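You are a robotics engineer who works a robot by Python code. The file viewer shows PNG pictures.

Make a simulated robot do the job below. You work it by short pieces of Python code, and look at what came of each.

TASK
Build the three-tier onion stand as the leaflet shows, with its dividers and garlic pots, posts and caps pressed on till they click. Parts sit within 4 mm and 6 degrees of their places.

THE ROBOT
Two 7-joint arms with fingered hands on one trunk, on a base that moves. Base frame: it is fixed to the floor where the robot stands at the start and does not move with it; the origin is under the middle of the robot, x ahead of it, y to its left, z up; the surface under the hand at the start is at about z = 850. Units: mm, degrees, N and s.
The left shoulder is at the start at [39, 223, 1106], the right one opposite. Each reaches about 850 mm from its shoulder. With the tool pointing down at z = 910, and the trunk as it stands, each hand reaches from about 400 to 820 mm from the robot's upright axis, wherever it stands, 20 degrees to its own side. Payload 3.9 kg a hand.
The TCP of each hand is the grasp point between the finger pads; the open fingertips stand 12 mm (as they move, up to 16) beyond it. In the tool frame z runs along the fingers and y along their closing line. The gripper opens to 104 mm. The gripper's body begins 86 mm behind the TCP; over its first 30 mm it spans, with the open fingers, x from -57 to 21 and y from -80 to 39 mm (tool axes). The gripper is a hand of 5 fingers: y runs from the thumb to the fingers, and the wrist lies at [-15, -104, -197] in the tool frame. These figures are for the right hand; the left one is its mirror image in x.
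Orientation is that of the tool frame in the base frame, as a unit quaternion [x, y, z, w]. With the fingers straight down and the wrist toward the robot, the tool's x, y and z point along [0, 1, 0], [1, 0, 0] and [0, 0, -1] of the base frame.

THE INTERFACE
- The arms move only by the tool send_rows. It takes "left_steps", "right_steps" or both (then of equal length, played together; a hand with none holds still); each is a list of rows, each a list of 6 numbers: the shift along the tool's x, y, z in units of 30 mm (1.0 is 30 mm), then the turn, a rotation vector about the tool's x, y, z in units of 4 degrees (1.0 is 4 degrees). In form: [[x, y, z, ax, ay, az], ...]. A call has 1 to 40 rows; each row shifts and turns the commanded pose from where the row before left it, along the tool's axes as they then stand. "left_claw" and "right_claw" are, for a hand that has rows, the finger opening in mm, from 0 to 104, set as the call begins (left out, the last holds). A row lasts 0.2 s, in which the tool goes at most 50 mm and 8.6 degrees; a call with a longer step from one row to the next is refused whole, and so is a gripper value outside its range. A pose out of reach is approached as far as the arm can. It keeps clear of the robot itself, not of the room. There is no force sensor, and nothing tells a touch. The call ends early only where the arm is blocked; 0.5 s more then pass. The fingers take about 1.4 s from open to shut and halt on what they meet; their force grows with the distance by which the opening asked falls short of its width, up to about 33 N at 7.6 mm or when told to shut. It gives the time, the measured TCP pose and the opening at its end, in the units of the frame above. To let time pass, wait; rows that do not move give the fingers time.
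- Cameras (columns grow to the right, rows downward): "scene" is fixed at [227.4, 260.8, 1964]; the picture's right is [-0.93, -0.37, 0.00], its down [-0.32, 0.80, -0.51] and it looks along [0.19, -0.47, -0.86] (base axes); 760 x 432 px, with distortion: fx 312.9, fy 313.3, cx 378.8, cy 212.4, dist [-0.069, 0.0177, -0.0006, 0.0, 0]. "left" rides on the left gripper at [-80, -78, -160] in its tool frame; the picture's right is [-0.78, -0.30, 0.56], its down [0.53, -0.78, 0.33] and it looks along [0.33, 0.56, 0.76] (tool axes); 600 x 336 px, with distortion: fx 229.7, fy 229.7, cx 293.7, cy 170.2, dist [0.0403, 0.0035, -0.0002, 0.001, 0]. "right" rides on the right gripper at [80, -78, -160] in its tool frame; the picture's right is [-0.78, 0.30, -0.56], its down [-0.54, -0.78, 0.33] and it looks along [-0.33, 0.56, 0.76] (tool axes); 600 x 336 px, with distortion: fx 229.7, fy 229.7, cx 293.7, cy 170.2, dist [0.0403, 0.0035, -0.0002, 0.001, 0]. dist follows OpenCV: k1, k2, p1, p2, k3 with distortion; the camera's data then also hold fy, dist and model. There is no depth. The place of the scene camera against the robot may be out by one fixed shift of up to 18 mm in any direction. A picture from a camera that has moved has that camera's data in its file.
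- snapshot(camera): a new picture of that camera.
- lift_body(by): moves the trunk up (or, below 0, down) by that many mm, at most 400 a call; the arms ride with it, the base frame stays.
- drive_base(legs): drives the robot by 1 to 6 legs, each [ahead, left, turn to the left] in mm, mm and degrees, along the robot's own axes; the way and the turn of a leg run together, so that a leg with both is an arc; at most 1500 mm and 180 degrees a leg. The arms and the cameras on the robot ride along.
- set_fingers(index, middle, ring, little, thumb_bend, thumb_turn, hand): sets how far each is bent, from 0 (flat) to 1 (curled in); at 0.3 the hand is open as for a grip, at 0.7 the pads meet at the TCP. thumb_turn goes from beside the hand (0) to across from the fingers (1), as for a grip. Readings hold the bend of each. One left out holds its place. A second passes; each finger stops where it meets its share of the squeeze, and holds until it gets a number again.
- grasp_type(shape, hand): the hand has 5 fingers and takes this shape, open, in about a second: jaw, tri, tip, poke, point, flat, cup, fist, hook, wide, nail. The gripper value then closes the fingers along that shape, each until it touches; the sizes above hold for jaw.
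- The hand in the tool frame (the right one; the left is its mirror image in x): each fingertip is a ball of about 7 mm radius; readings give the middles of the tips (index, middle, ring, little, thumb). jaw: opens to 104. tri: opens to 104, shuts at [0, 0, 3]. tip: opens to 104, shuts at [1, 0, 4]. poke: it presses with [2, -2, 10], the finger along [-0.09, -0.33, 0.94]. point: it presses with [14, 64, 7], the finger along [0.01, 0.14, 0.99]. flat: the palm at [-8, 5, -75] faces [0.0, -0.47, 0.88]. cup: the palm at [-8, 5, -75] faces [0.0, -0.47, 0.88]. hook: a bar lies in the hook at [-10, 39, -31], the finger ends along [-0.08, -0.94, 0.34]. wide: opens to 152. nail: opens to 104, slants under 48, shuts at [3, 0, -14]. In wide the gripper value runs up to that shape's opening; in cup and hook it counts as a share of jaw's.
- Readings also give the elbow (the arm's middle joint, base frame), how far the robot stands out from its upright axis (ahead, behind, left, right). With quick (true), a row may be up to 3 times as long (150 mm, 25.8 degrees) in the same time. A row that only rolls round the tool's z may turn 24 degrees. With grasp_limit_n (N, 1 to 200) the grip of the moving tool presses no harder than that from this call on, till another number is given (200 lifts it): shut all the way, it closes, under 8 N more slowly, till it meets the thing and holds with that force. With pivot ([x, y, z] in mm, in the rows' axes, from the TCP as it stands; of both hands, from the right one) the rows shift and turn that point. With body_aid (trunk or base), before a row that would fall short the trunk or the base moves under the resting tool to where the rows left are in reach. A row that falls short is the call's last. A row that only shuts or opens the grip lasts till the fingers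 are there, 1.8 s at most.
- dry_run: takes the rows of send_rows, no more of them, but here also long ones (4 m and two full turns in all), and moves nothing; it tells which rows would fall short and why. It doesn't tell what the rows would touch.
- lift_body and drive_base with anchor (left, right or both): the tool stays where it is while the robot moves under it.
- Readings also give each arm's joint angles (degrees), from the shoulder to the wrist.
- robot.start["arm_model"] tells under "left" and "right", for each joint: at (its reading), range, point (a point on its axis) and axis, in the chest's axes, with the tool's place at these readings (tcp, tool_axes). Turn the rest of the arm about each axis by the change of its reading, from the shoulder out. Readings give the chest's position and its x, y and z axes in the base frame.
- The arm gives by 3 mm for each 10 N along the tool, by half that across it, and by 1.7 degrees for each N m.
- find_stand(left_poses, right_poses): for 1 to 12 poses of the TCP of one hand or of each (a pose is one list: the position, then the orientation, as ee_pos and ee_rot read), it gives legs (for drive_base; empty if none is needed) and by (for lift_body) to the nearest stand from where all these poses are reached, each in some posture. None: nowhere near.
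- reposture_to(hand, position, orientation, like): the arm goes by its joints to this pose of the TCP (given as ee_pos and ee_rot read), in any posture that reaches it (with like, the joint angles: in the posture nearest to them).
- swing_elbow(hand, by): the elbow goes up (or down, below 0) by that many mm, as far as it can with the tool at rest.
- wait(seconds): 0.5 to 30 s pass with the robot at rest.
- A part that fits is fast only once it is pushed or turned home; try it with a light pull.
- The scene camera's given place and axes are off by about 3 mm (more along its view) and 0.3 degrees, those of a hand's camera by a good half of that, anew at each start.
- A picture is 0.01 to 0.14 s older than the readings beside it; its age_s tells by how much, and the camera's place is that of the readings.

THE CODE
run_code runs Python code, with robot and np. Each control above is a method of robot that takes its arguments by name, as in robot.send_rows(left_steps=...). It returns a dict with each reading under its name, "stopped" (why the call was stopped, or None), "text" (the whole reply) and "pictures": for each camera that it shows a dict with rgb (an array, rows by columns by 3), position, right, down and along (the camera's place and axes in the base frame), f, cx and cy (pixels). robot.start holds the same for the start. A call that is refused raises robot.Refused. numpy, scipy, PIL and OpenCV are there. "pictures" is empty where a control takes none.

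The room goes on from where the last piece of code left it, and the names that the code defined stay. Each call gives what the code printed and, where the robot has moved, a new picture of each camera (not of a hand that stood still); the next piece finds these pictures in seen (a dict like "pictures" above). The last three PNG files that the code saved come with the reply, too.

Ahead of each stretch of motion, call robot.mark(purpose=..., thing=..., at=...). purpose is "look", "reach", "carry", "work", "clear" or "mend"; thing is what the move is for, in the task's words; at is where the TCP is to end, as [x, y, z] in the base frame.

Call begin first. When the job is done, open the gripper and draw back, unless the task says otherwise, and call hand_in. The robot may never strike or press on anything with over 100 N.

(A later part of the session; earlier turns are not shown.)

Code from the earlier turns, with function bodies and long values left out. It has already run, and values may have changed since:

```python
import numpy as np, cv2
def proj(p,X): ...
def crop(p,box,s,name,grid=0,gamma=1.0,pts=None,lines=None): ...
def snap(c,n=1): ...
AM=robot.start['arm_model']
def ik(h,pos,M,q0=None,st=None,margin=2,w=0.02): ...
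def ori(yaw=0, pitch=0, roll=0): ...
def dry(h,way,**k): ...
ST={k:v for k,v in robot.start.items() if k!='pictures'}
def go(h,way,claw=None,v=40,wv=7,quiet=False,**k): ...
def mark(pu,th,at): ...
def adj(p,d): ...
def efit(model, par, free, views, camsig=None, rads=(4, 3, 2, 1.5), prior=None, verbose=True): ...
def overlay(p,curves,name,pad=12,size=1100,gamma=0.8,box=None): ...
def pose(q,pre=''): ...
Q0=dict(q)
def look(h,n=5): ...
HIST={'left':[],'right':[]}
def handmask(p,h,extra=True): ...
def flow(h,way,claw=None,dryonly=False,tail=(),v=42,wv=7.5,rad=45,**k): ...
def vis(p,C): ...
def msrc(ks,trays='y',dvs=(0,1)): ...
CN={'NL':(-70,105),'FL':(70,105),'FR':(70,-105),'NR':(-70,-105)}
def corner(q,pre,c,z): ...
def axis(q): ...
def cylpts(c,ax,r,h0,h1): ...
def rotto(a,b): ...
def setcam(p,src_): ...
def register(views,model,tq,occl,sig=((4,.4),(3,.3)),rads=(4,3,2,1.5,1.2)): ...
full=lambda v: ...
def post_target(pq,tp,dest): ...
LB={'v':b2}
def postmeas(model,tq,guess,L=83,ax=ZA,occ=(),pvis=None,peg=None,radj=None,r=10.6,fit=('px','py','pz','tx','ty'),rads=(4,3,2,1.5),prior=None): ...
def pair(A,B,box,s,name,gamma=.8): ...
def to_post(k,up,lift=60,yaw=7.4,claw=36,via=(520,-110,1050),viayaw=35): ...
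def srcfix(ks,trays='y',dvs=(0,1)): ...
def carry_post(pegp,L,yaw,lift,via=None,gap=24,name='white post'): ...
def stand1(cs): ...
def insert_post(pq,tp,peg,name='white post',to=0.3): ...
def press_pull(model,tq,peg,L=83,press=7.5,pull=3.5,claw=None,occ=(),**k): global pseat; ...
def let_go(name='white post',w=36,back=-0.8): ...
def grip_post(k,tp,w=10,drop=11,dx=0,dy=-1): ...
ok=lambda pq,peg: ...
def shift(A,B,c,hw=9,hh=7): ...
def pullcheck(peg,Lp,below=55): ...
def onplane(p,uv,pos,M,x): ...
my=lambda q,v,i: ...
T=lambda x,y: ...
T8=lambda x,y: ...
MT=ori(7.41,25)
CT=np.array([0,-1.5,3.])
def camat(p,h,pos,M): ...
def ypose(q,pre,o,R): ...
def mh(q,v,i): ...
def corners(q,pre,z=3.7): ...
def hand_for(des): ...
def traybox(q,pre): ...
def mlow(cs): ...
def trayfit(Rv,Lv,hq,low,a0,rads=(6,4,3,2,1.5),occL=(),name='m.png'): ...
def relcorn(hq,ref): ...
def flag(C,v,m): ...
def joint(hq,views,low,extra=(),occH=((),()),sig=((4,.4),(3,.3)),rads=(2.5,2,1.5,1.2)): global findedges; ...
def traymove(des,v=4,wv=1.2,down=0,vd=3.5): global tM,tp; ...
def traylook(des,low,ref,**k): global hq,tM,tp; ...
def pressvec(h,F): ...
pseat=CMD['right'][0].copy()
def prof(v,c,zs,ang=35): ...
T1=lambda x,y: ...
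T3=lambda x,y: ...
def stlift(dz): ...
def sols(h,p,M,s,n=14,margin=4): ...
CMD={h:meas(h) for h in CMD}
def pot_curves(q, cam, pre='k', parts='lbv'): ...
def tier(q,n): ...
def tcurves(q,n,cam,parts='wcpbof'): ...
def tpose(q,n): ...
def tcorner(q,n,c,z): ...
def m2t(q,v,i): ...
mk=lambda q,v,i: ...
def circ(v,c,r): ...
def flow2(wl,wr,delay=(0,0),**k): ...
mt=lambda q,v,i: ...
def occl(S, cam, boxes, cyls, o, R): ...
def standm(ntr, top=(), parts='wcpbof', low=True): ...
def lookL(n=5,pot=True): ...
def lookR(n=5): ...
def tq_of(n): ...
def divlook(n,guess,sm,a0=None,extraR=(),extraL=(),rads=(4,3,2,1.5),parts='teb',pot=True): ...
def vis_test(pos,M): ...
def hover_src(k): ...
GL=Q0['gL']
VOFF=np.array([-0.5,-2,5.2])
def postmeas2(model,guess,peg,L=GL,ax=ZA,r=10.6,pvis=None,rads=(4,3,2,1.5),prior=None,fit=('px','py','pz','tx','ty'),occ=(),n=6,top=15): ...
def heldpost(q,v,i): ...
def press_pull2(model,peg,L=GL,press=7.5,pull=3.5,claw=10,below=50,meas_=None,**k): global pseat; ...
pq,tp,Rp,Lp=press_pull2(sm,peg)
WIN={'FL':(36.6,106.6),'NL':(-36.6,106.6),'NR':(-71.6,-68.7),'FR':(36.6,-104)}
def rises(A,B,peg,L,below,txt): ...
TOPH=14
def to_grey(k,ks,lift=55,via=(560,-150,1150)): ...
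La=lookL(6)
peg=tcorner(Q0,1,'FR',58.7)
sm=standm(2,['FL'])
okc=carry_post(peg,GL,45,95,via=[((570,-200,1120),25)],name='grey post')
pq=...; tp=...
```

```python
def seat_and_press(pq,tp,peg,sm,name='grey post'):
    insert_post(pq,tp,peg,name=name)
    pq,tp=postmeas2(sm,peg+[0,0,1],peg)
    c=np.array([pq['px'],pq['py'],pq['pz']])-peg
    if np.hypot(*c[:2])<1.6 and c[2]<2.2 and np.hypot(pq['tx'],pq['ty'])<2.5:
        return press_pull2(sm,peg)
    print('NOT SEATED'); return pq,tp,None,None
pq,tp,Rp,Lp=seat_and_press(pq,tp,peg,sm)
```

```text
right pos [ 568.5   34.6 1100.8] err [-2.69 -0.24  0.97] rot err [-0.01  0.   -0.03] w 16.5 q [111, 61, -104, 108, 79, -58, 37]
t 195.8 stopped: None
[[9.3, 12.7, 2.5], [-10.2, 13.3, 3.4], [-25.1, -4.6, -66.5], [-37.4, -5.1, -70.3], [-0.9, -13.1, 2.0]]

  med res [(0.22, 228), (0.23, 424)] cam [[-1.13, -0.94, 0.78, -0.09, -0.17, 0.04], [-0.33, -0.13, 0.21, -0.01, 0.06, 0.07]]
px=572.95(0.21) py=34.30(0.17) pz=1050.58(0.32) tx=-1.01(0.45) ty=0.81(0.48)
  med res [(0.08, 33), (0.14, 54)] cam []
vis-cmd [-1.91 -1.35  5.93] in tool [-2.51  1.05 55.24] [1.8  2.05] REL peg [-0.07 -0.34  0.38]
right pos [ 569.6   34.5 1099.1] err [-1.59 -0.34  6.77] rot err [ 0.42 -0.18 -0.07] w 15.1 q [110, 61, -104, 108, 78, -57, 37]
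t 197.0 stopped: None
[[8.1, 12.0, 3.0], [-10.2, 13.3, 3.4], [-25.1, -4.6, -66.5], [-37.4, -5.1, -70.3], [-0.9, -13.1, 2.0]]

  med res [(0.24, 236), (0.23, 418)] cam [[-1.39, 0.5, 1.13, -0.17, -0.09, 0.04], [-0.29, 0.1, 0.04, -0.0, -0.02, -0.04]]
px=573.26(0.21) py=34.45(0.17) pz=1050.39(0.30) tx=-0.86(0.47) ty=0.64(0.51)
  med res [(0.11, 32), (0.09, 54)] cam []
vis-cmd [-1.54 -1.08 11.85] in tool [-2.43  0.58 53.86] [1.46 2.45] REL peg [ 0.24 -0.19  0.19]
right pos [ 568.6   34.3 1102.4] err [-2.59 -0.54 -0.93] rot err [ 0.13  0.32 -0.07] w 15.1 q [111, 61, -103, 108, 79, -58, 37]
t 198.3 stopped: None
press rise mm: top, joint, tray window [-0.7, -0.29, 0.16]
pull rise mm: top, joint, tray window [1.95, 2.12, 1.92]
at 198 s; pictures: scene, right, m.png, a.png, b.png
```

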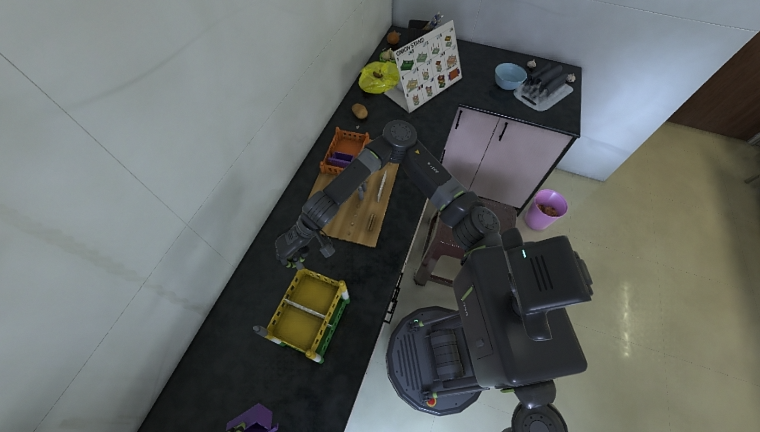

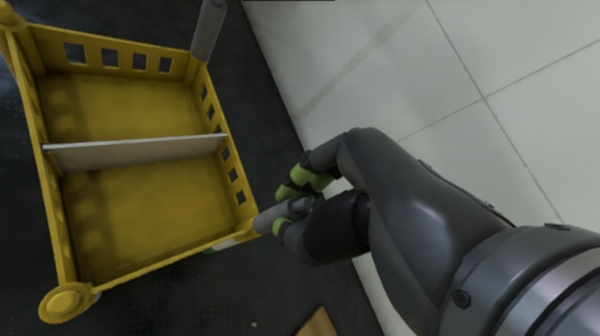

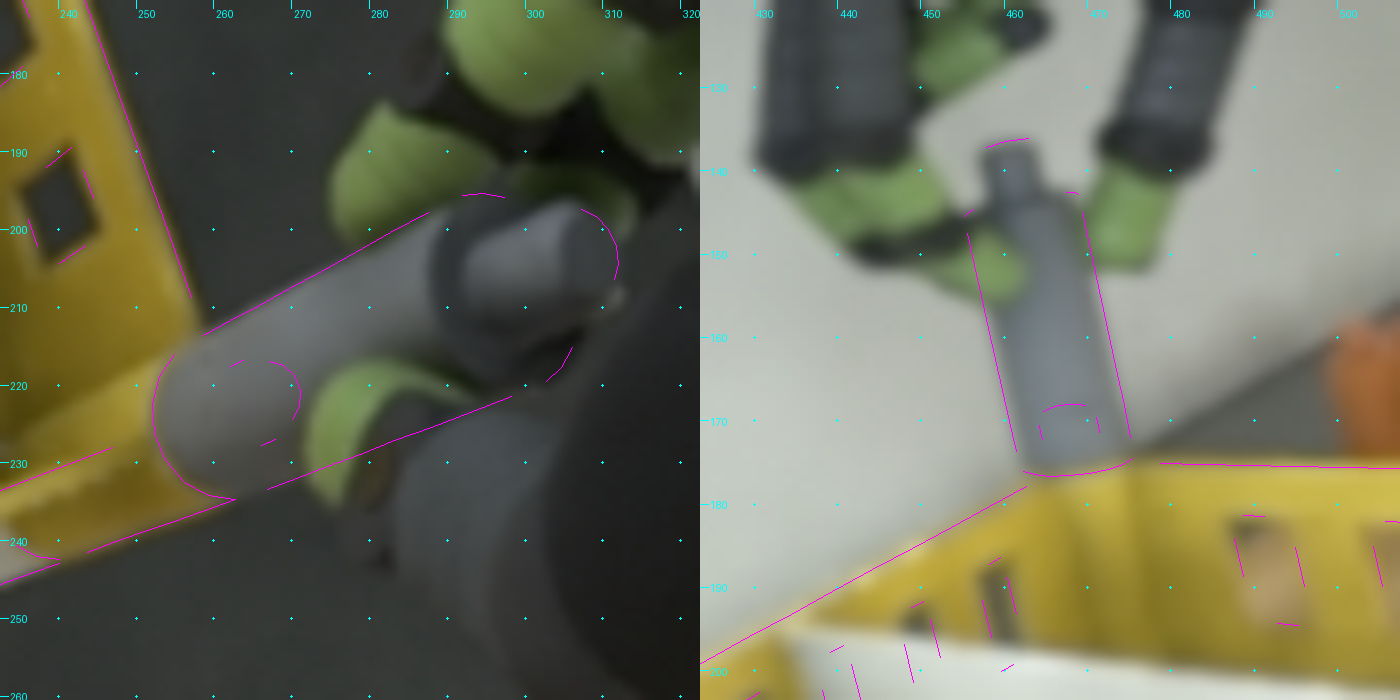

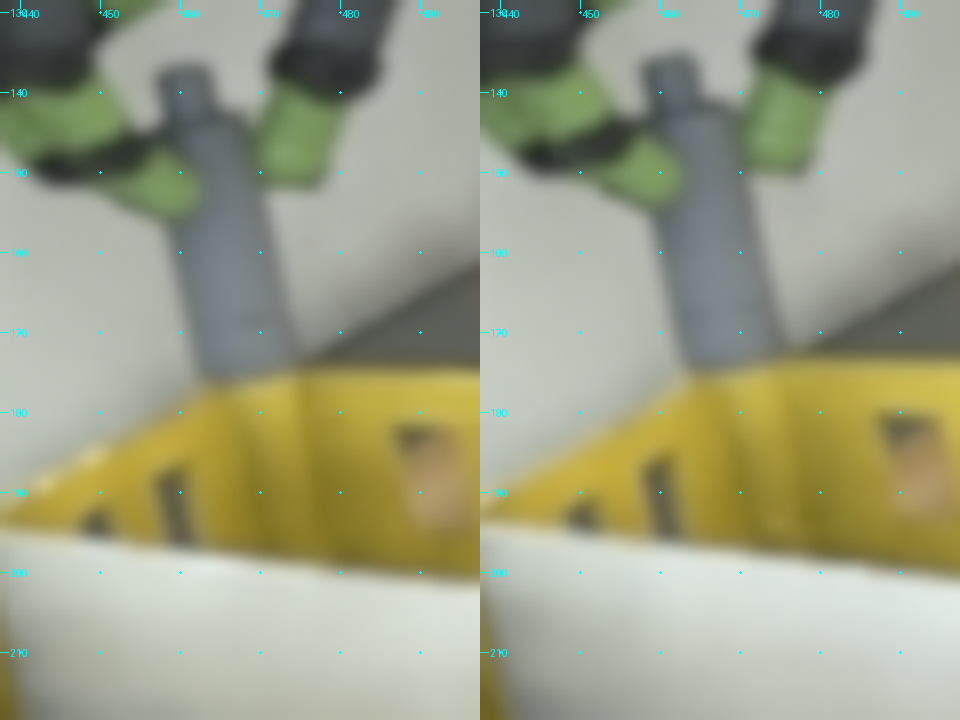

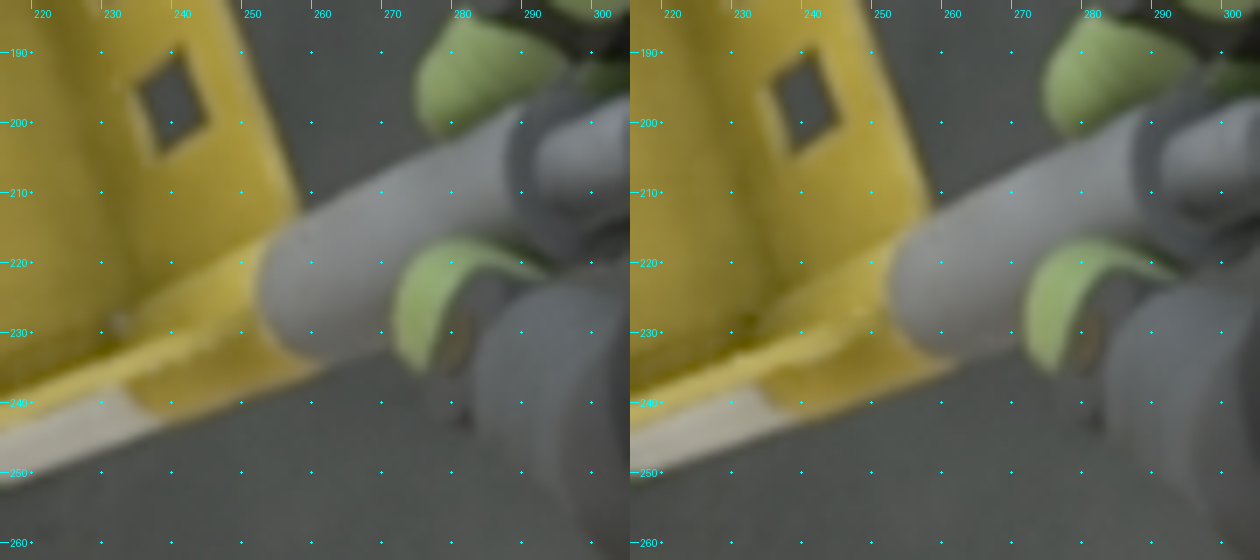

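```python
let_go('grey post')
tp,va=to_grey(5,[4,5],via=(565,-150,1130))
peg=tcorner(Q0,1,'NL',58.7); sm=standm(2,['FL','FR'])
grip_post(5,tp,w=12.5)
okc=carry_post(peg,GL,50,95,via=[((500,-90,1150),30)],name='grey post')
if okc: pq,tp=postmeas2(sm,CMD['right'][0]+VOFF-[0,0,GL-10],peg,rads=(6,4,3,2,1.5))
```

```text
open 34.9
right pos [ 558.5 -418.2  958.6] err [-2.36 -1.12  0.14] rot err [-0.17  0.15  0.3 ] w 34.8 q [118, 119, -116, 102, 71, -55, 9]
t 206.2 stopped: None

  med res [(0.15, 196)] cam [[-0.82, -0.99, -1.22, -0.15, 0.09, -0.17]]
vis [ 558.61 -418.45  962.69] vis-cmd [-2.24 -1.37  4.23]
right pos [ 561.4 -417.   914. ] err [-0.21 -0.86  1.77] rot err [-0.17  0.15  0.3 ] w 14.7 q [119, 119, -125, 99, 69, -47, 10]
t 208.7 stopped: None
[[8.8, 12.2, 2.6], [-7.6, 15.8, 3.9], [-25.0, -7.3, -60.3], [-36.0, -6.6, -66.5], [1.2, -12.4, 1.6]]
right pos [ 429.   244.5 1122.8] err [-2.54 -0.81  0.44] rot err [-0.03  0.25 -0.13] w 14.0 q [111, 25, -98, 101, 76, -67, 63]
t 214.5 stopped: None
[[8.6, 12.1, 3.7], [-8.7, 15.4, 4.1], [-24.9, -4.6, -65.1], [-37.4, -5.9, -71.1], [0.1, -13.5, 2.8]]

  med res [(0.16, 154), (0.27, 369)] cam [[0.6, -0.28, 2.39, -0.19, 0.16, 0.17], [1.24, 0.74, 1.56, 0.12, 0.26, 0.07]]
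px=432.49(0.17) py=242.01(0.17) pz=1072.99(0.21) tx=0.65(0.38) ty=0.74(0.51)
  med res [(0.11, 31), (0.33, 51)] cam []
vis-cmd [-0.99 -2.26  4.03] in tool [-2.28  0.74 53.38] [0.12 0.68] REL peg [ 1.45 -1.3  22.79]
at 214 s; pictures: scene, right, m.png
```

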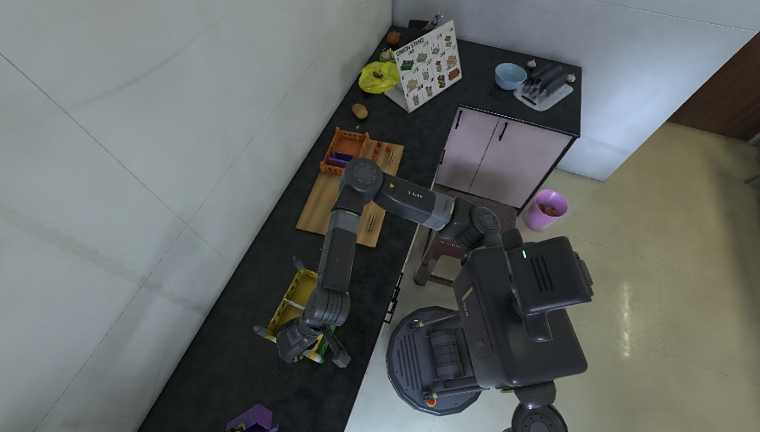

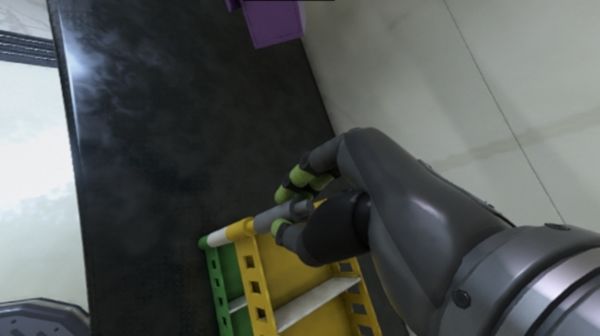

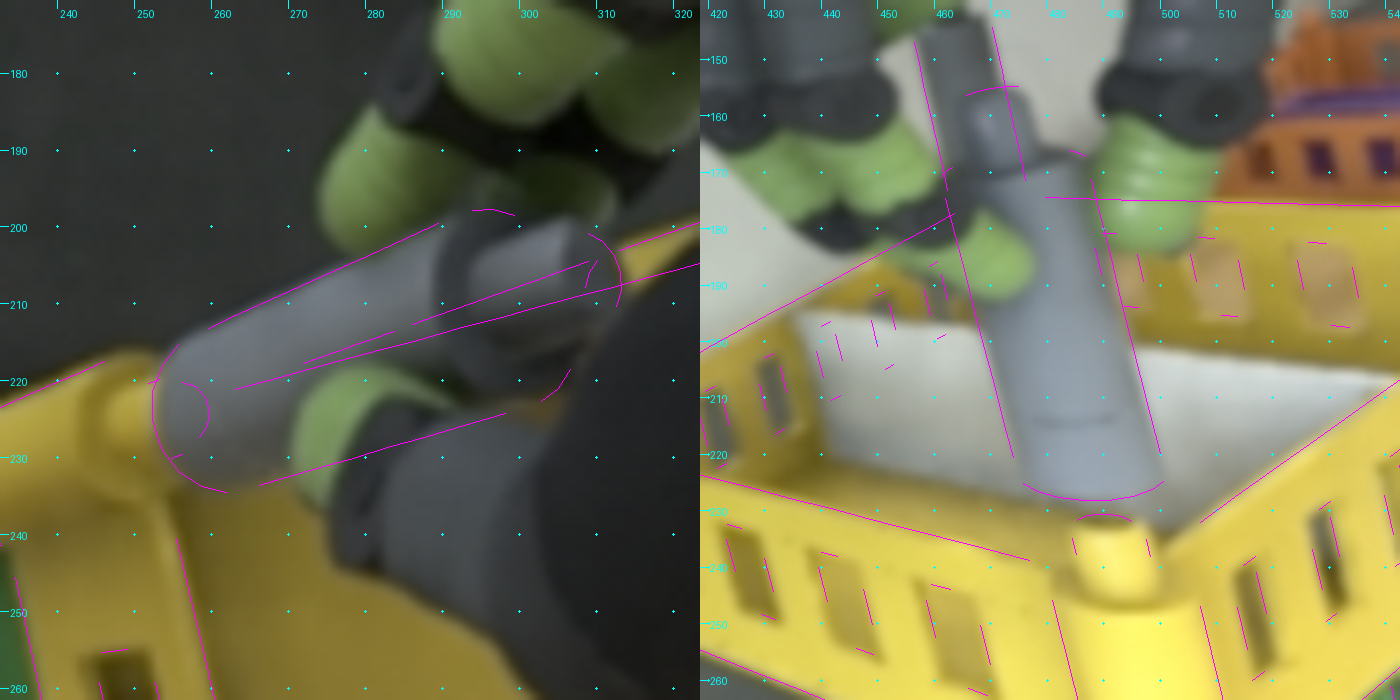

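```python
pq,tp,Rp,Lp=seat_and_press(pq,tp,peg,sm)
```

```text
right pos [ 427.   244.  1100.1] err [-2.48 -1.91  0.25] rot err [ 0.08  0.23 -0.13] w 14.0 q [108, 25, -100, 103, 71, -65, 66]
t 216.4 stopped: None
[[7.8, 12.2, 3.6], [-7.9, 15.0, 4.1], [-25.8, -4.4, -65.1], [-36.7, -6.5, -69.8], [0.1, -13.5, 2.8]]

  med res [(0.14, 142), (0.26, 348)] cam [[0.5, -0.07, 1.23, -0.3, 0.17, 0.09], [-0.04, -0.02, 0.01, 0.02, -0.01, -0.01]]
px=431.21(0.18) py=243.17(0.18) pz=1050.10(0.22) tx=-0.41(0.38) ty=0.34(0.48)
  med res [(0.13, 32), (0.22, 51)] cam []
vis-cmd [-1.38 -1.98  4.96] in tool [-2.89  0.84 54.71] [0.57 0.6 ] REL peg [ 0.17 -0.13 -0.1 ]
right pos [ 425.9  246.9 1098.7] err [-3.58  0.99  6.35] rot err [ 0.32 -0.1   0.02] w 14.0 q [108, 25, -100, 103, 70, -65, 66]
t 217.7 stopped: None
[[8.3, 11.3, 3.6], [-10.2, 14.2, 3.1], [-25.8, -4.4, -65.1], [-36.7, -6.5, -69.8], [0.0, -13.1, 1.6]]

  med res [(0.15, 138), (0.26, 345)] cam [[-0.29, -0.95, 2.57, -0.2, 0.19, 0.11], [-0.93, -0.53, 0.24, 0.0, -0.02, 0.04]]
px=431.18(0.18) py=243.49(0.18) pz=1050.24(0.20) tx=-0.60(0.44) ty=0.08(0.63)
  med res [(0.06, 29), (0.28, 52)] cam []
vis-cmd [-2.21 -1.28 10.24] in tool [-3.83  0.67 52.36] [0.62 0.73] REL peg [0.14 0.18 0.04]
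right pos [ 427.5  245.6 1101.4] err [-1.98 -0.31 -1.95] rot err [ 0.04  0.12 -0.13] w 14.0 q [109, 25, -100, 103, 71, -65, 66]
t 218.9 stopped: None
press rise mm: top, joint, tray window [-0.09, 0.1, -0.01]
pull rise mm: top, joint, tray window [1.19, 3.77, 2.63]
at 219 s; pictures: scene, right, m.png, a.png, b.png
```

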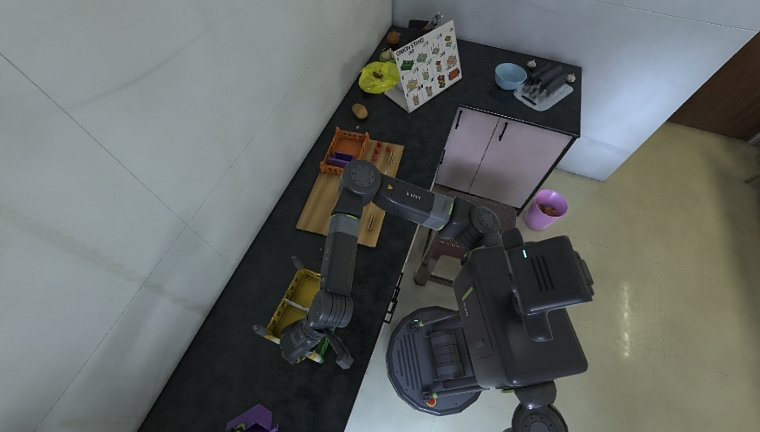

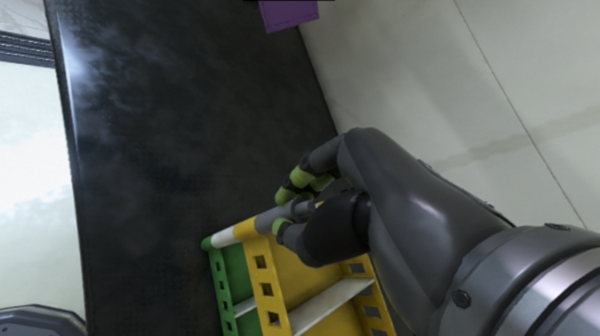

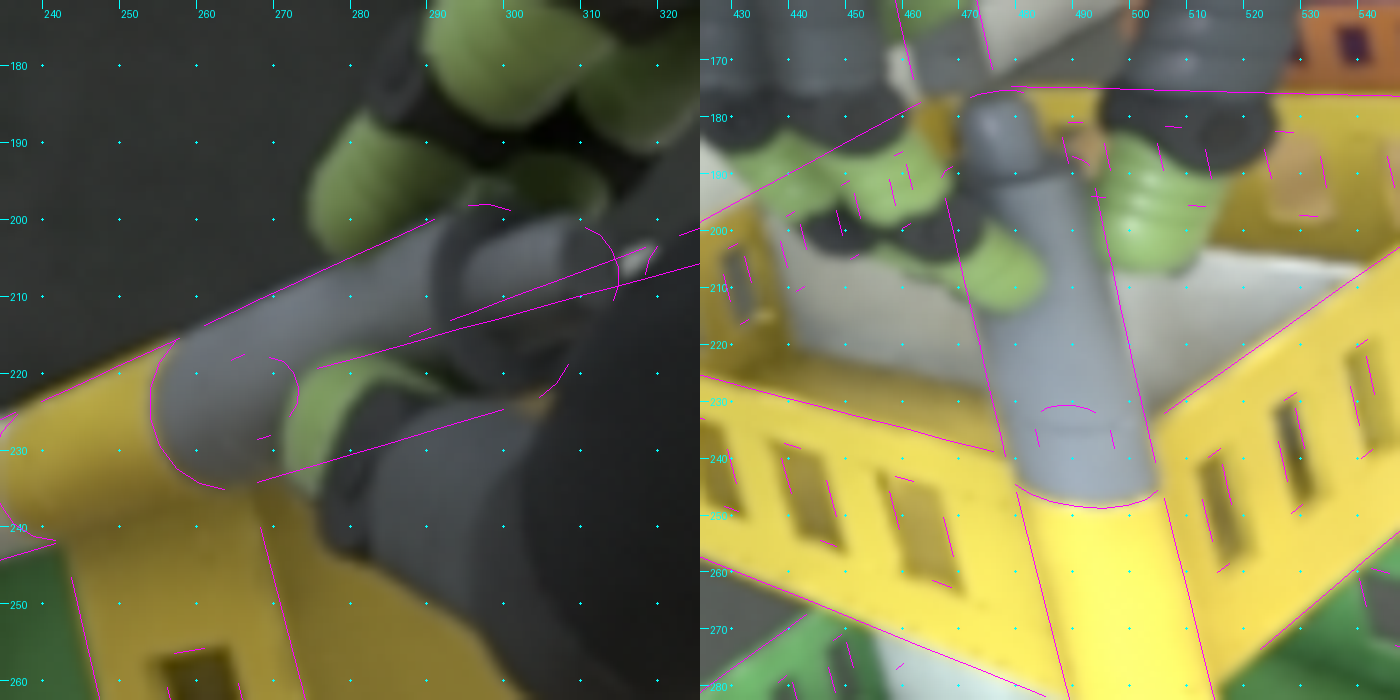

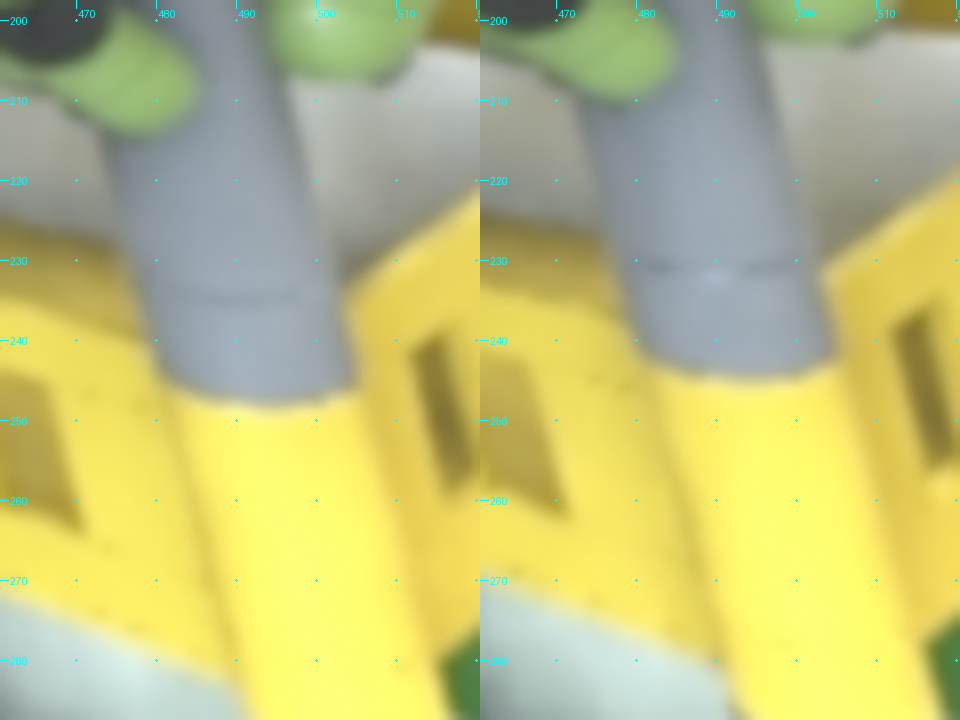

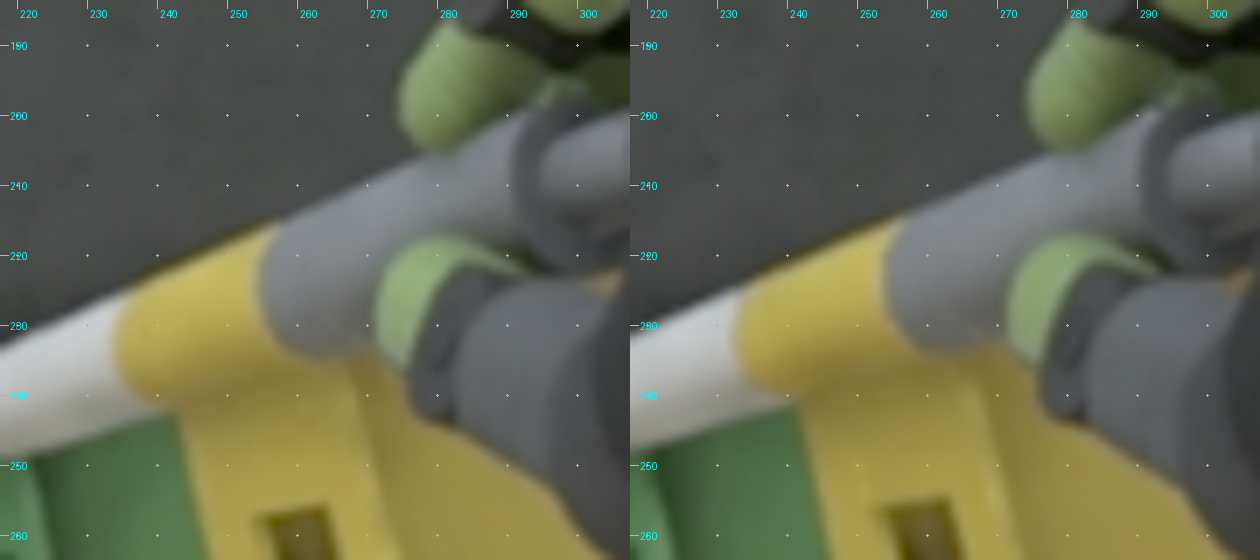

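```python
let_go('grey post')
tp,va=to_grey(4,[4],lift=58,via=(510,-100,1155))
peg=tcorner(Q0,1,'NR',58.7); sm=standm(2,['FL','FR','NL'])
grip_post(4,tp,w=12.5)
okc=carry_post(peg,GL,45,75,via=[((490,-160,1120),25)],name='grey post')
if okc: pq,tp=postmeas2(sm,CMD['right'][0]+VOFF-[0,0,GL-10],peg,rads=(6,4,3,2,1.5))
```

```text
open 37.1
right pos [ 553.4 -374.7  958.6] err [-1.96 -0.06  0.14] rot err [0.08 0.09 0.3 ] w 37.1 q [117, 118, -117, 109, 66, -55, 19]
t 227.1 stopped: None

  med res [(0.07, 84)] cam [[-0.17, -0.35, 0.78, 0.12, 0.09, -0.12]]
vis [ 553.6  -376.25  962.03] vis-cmd [-1.76 -1.61  3.57]
right pos [ 554.3 -373.2  914.2] err [-1.33  0.26  1.31] rot err [0.08 0.09 0.3 ] w 21.5 q [118, 118, -126, 106, 62, -47, 22]
t 229.5 stopped: None
[[8.3, 14.1, 2.8], [-8.6, 15.8, 3.1], [-25.2, -7.4, -57.9], [-36.3, -7.5, -63.7], [1.3, -11.3, 1.1]]
right pos [ 430.9   35.6 1121.7] err [-2.62  0.28 -0.66] rot err [-0.36  0.03  0.23] w 16.6 q [119, 62, -101, 132, 78, -71, 59]
t 234.1 stopped: None
[[7.5, 10.6, 2.7], [-9.1, 15.8, 4.1], [-24.9, -4.5, -65.2], [-36.9, -6.5, -70.8], [-0.3, -13.0, 1.6]]

  med res [(0.18, 354), (0.27, 443)] cam [[-0.34, -0.38, 2.12, -0.07, 0.0, 0.25], [0.6, 0.12, -1.04, -0.14, -0.02, 0.03]]
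px=434.09(0.15) py=33.97(0.18) pz=1073.49(0.21) tx=3.72(0.35) ty=-0.78(0.71)
  med res [(0.11, 31), (0.36, 54)] cam []
vis-cmd [-1.13 -1.89  5.09] in tool [-0.68  1.85 53.95] [-3.35  1.77] REL peg [ 1.07  0.65 23.29]
at 234 s; pictures: scene, right, m.png
```

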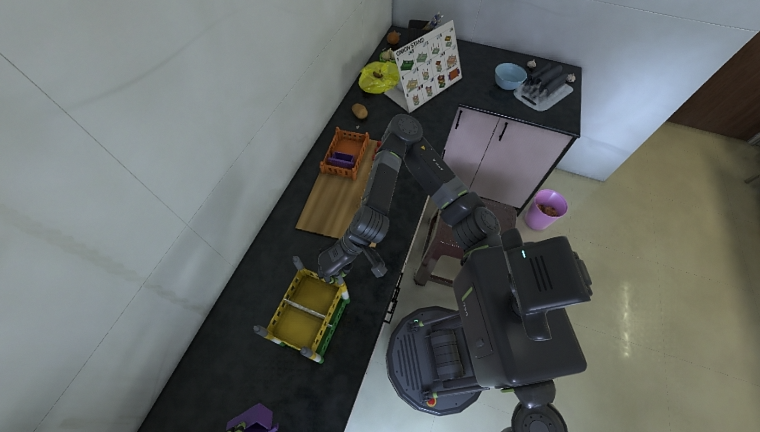

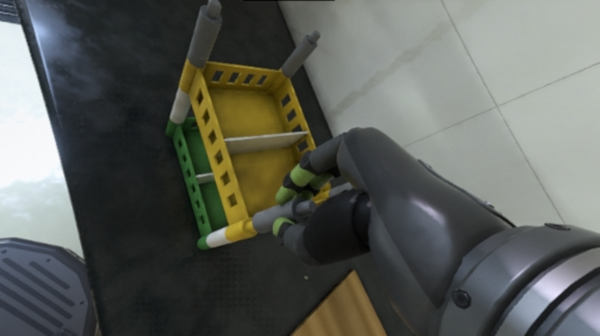

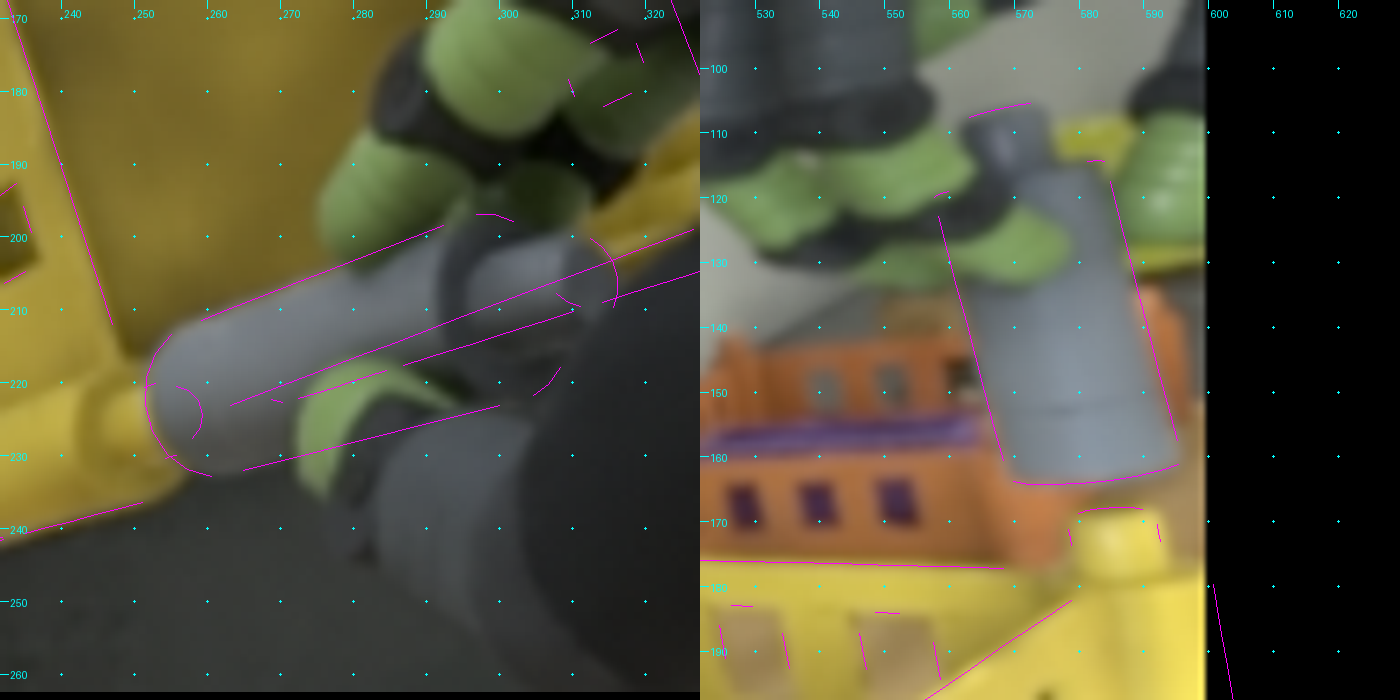

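```python
print(AM['right']['range'])
p1,M1=post_target(pq,tp,peg+[0,0,17.5]); print(dry('right',[(p1,M1),(p1-[0,0,25],M1)])[:60])
pq,tp,Rp,Lp=seat_and_press(pq,tp,peg,sm)
```

```text
[[-66.0, 170.0], [-23.0, 147.0], [-147.0, 147.0], [2.0, 144.0], [-164.0, 164.0], [-115.0, 115.0], [-172.0, 172.0]]
every row is in reach
right fingertips at the last pose, as 
right pos [ 425.9   35.4 1099.5] err [-3.06  0.01  0.35] rot err [ 0.02 -0.19  0.19] w 16.8 q [116, 61, -104, 136, 68, -71, 64]
t 236.2 stopped: None
[[8.1, 11.6, 3.3], [-10.5, 15.2, 3.3], [-24.9, -4.5, -65.2], [-36.9, -6.5, -70.8], [0.1, -12.3, 1.9]]

  med res [(0.19, 350), (0.26, 440)] cam [[1.55, -1.24, 0.76, -0.05, 0.02, 0.1], [-0.41, 0.4, -0.2, -0.01, 0.0, 0.01]]
px=433.84(0.16) py=32.98(0.19) pz=1050.00(0.25) tx=-2.22(0.31) ty=0.64(0.67)
  med res [(0.14, 30), (0.2, 37)] cam []
vis-cmd [-1.89 -1.78  5.61] in tool [-2.12  2.34 55.09] [-1.24  0.95] REL peg [ 0.82 -0.34 -0.2 ]
right pos [ 427.3   35.4 1097.9] err [-1.66  0.01  6.25] rot err [ 0.3  -0.43  0.05] w 15.2 q [116, 61, -104, 136, 67, -71, 65]
t 237.6 stopped: None
[[8.8, 10.4, 1.9], [-8.9, 16.3, 3.2], [-24.9, -4.5, -65.2], [-36.9, -6.5, -70.8], [1.2, -10.9, 1.5]]

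  med res [(0.18, 349), (0.25, 440)] cam [[1.7, -0.14, 2.11, -0.01, 0.15, 0.22], [-0.62, -0.23, 0.4, 0.02, -0.07, -0.02]]
px=433.38(0.15) py=32.89(0.19) pz=1050.04(0.23) tx=-1.17(0.30) ty=0.79(0.67)
  med res [(0.16, 30), (0.14, 42)] cam []
vis-cmd [-1.41 -1.81 10.91] in tool [-1.62  1.31 52.81] [-1.88  2.24] REL peg [ 0.36 -0.43 -0.16]
right pos [ 428.    34.5 1103.2] err [-0.96 -0.89  0.55] rot err [0.   0.07 0.18] w 15.3 q [116, 61, -103, 136, 69, -71, 64]
t 238.9 stopped: None
press rise mm: top, joint, tray window [-1.61, -0.47, -0.51]
pull rise mm: top, joint, tray window [4.71, 5.18, 4.43]
at 240 s; pictures: scene, right, m.png, a.png, b.png
```

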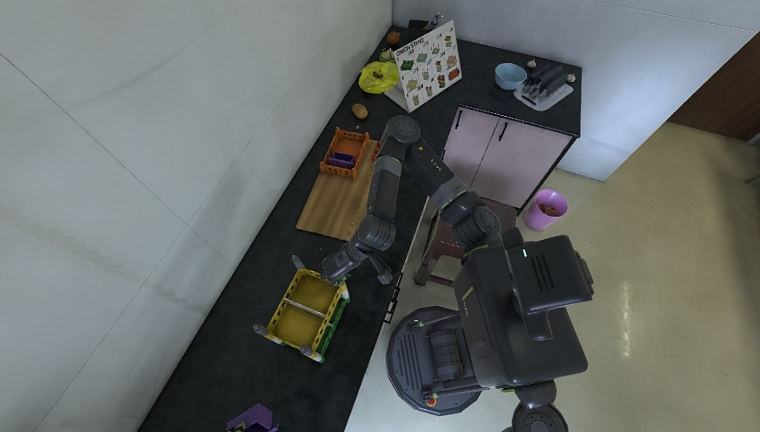

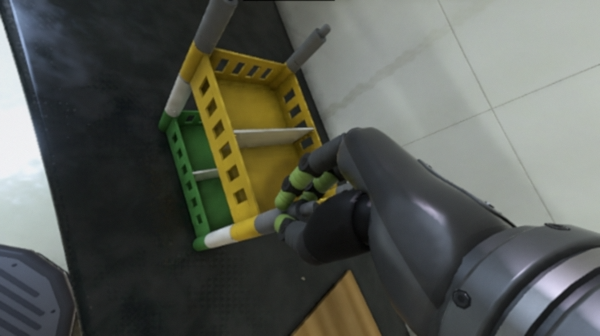

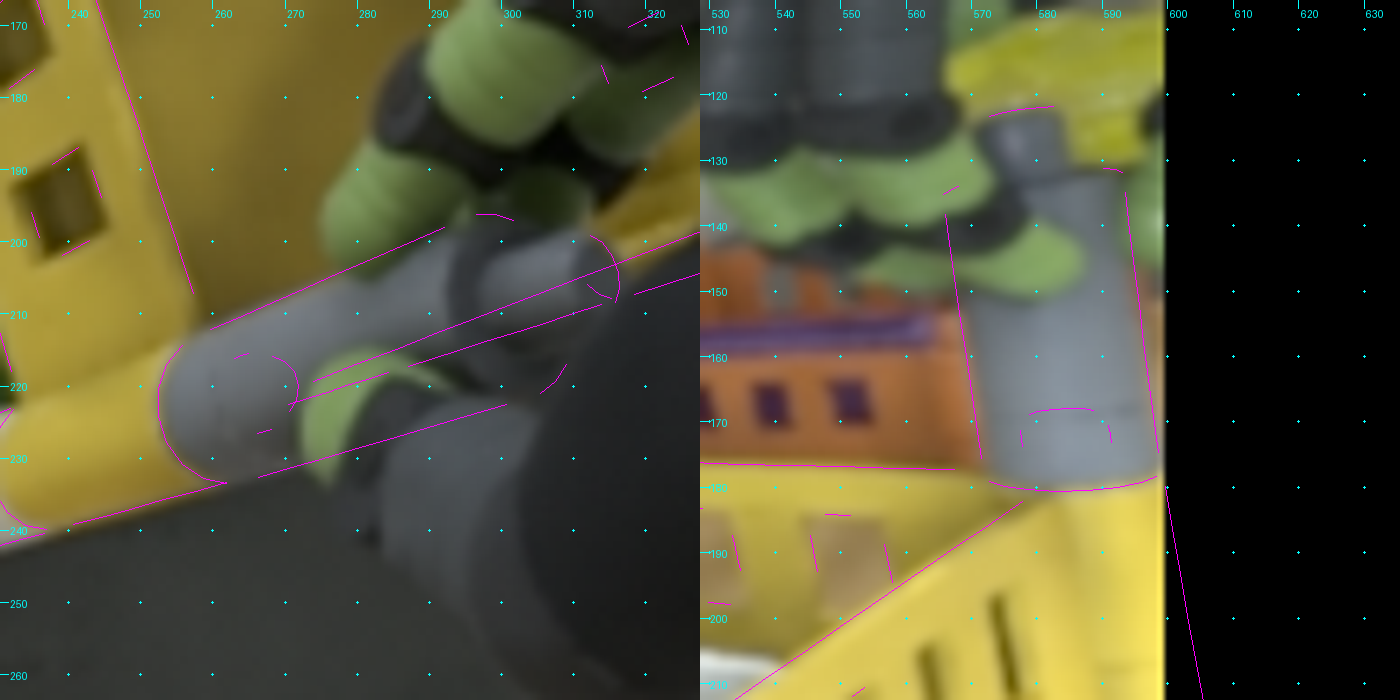

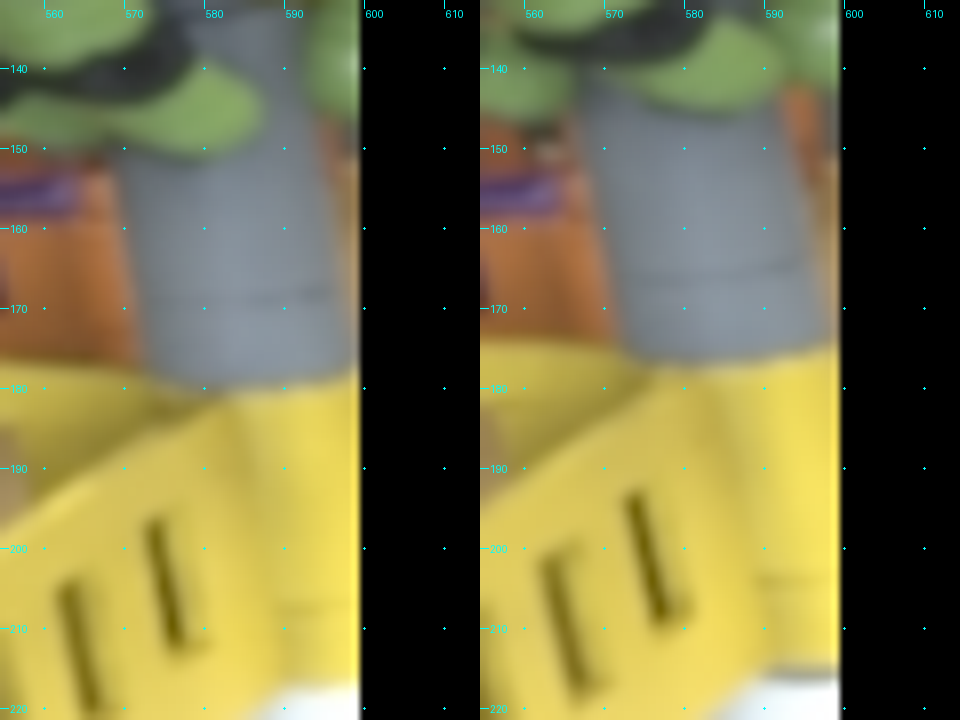

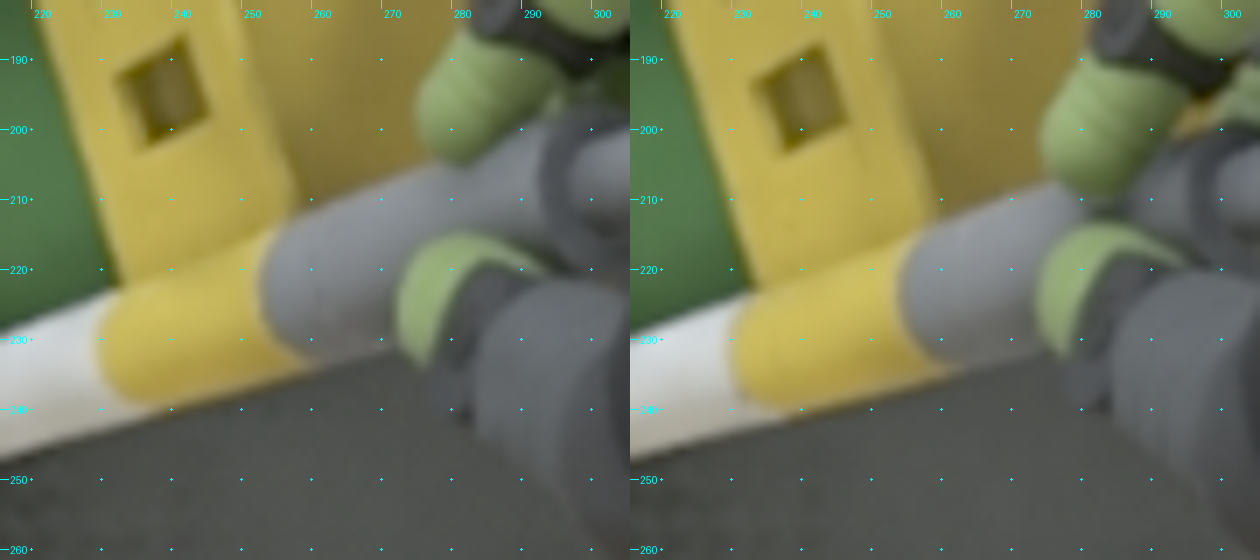

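```python
cand=[(i,p) for i,p in enumerate(HIST['right']) if p['ee'][0][1]<-350 and p['ee'][0][2]<1000]
print([(i,p['ee'][0].round().tolist()) for i,p in cand])
p=handmask(cand[-4][1],'right') if len(cand)>=4 else None
m=msrc([4,5,6,7],'o',(1,))
_,(v7,)=efit(m,Q0,[],[adj(p,np.array([0,0,3.2,0,0,0]))],[(3,.3)])
oo,oR=pose(Q0,'o')
kq=ypose(Q0,'k',oo+oR@[0,16.3,7.5],oR)
mk=lambda q,v,i: pot_curves(q,v['position'],'k','lb')
overlay(v7,vis(v7,mk(kq,v7,0)),'a.png',box=(240,70,360,200),size=1000)
S_=snap('scene',6); crop(S_,(315,120,385,190),14,'b.png',grid=10,gamma=.8)
print(MT,CT)
```

```text
[(0, [514.0, -614.0, 932.0]), (1, [514.0, -616.0, 901.0]), (50, [572.0, -502.0, 960.0]), (55, [567.0, -459.0, 959.0]), (60, [558.0, -418.0, 959.0]), (65, [553.0, -375.0, 959.0])]

  med res [(0.19, 335)] cam [[0.18, 1.5, -0.05, 0.04, 0.08, -0.06]]
[[-0.13  0.9   0.42]
 [ 0.99  0.12  0.05]
 [ 0.    0.42 -0.91]] [ 0.  -1.5  3. ]
at 240 s; pictures: a.png, b.png
```

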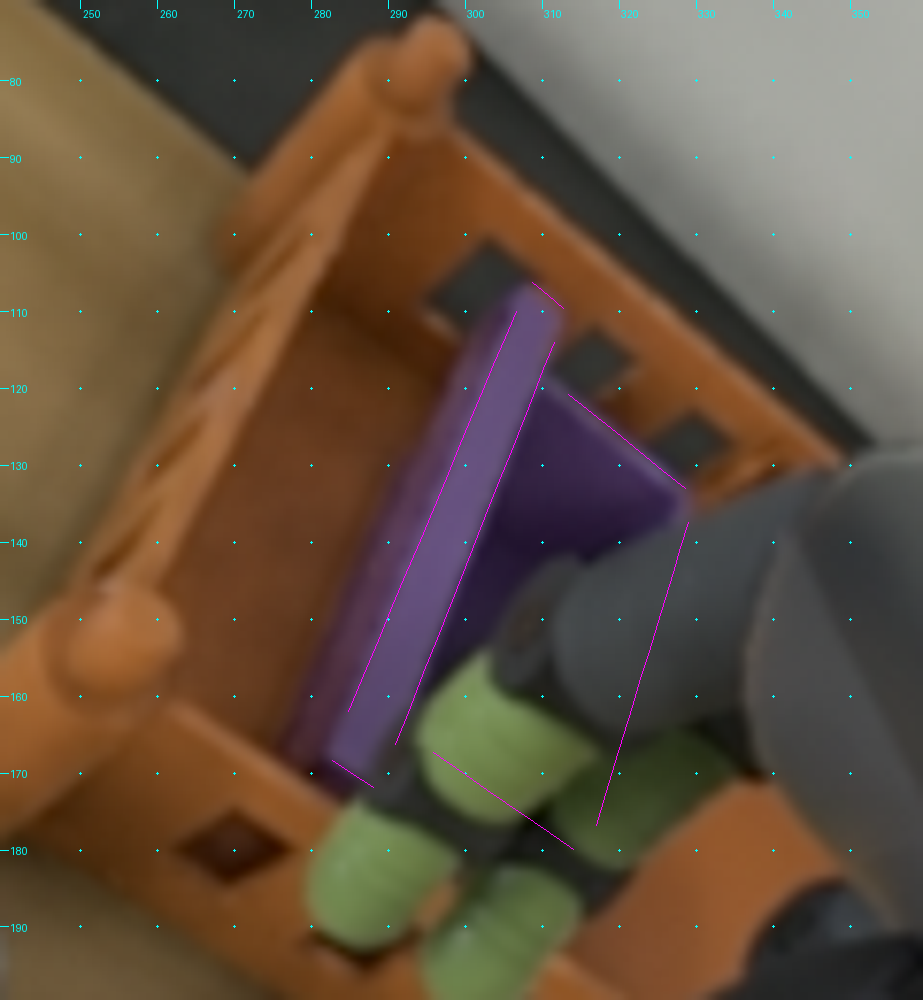

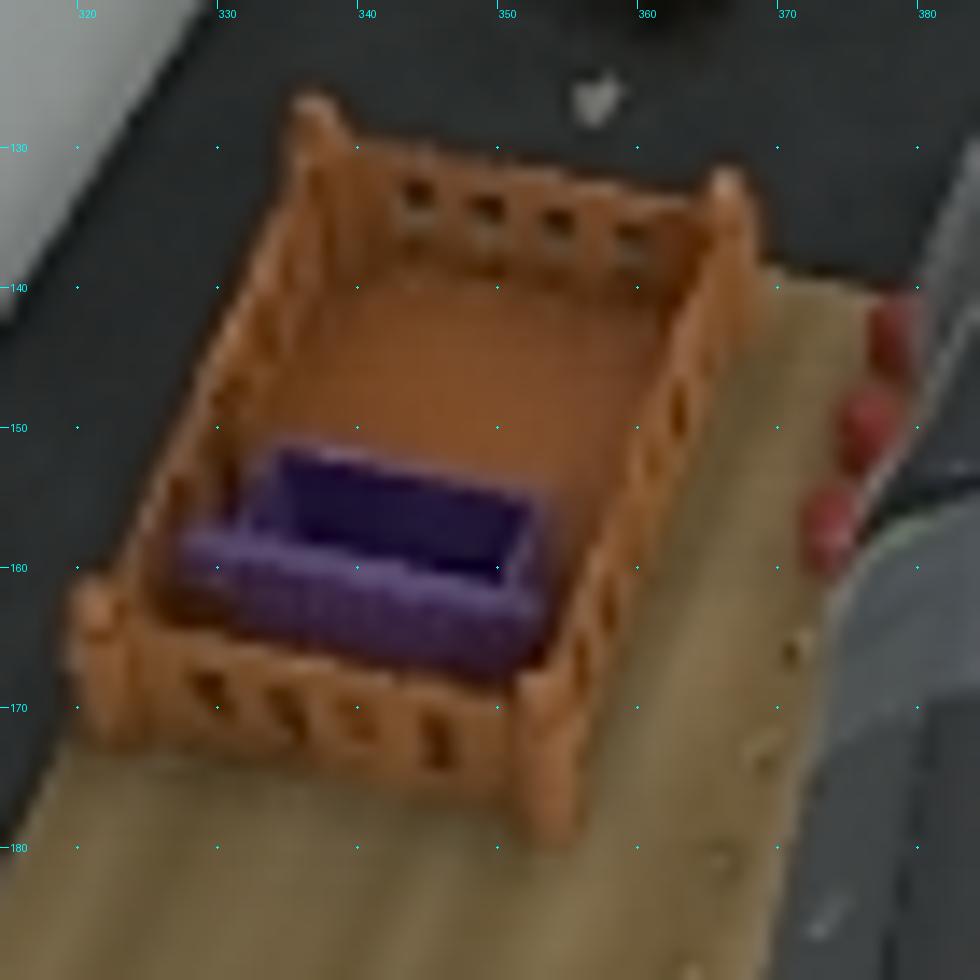

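```python
oo,oR=pose(Q0,'o'); cp=oo+oR@[-70,-27,45.5]; gT=cp-MT@np.array(CT)
hovT=gT+[0,0,38-4]
p,M=CMD['right']
way=[(p+[0,0,52],None),(np.array([530,-220,1140.]),ori(25,12)),(hovT+[0,10,45],MT),(hovT,MT)]
print(gT,flow('right',way,dryonly=True))
o2,R2=tpose(Q0,2); M2=ori(0.54,25+8); t2=o2+R2@[-70,-27,45.5]-M2@np.array(CT)
print(dry('right',way+[(gT,MT),(gT+[0,0,60],ori(7.41,30)),(np.array([610,-330,1130.]),ori(5,33)),(np.array([575,0,1215.]),M2),(t2+[0,0,50],M2),(t2,M2)])[:200])
q=ST['right_joint angles']
for P_,M_ in way+[(gT,MT),(gT+[0,0,60],ori(7.41,30)),(np.array([610,-330,1130.]),ori(5,33)),(np.array([590,-160,1190.]),ori(3,33)),(np.array([575,0,1215.]),M2),(np.array([500,60,1210.]),M2),(t2+[0,0,50],M2),(t2,M2)]:
    q,e=ik('right',P_,M if M_ is None else M_,q); print(P_,round(e,1),q.round())
```

```text
[ 640.42 -587.06  907.97] (21, 'every row is in reach\nright fingertips at the last pose, as now bent (base frame): [[644.0, -579.0, 944.0], [656.0, -599.0, 947.0], [611.0, -617.0, 1001.0], [609.0, -629.0, 1005.0], [631.0, -589.0, 937.0]]')
every row is in reach
right fingertips at the last pose, as now bent (base frame): [[435.0, 119.0, 1163.0], [445.0, 98.0, 1167.0], [391.0, 85.0, 1214.0], [386.0, 73.0, 1217.0], [422.0, 111.0, 1153.0]]
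[ 428.96   35.39 1154.65] 0.0 [122.  60. -99. 132.  79. -75.  59.]
[ 530. -220. 1140.] 0.0 [121. 109. -96. 128.  76. -69.  25.]
[ 640.42 -577.06  986.97] 0.0 [ 152.  123. -117.   62.   91.  -50.  -46.]
[ 640.42 -587.06  941.97] 0.0 [ 158.  124. -121.   54.   94.  -49.  -56.]
[ 640.42 -587.06  907.97] 0.0 [ 163.  126. -124.   49.   95.  -48.  -62.]
[ 640.42 -587.06  967.97] 0.0 [ 158.  126. -117.   57.   95.  -49.  -57.]
[ 610. -330. 1130.] 0.0 [ 168.  134. -124.  121.   45.  -70.   11.]
[ 590. -160. 1190.] 0.0 [ 158.   93. -140.  134.   35.  -78.   70.]
[ 575.    0. 1215.] 0.0 [ 138.   50. -126.  126.   45.  -88.  104.]
[ 500.   60. 1210.] 0.0 [ 135.   35. -119.  130.   55.  -99.  117.]
[ 431.91  111.31 1210.33] 0.0 [ 134.   20. -112.  128.   65. -107.  127.]
[ 431.91  111.31 1160.33] 0.0 [ 128.   17. -116.  130.   61. -108.  134.]
at 240 s; pictures: scene
```

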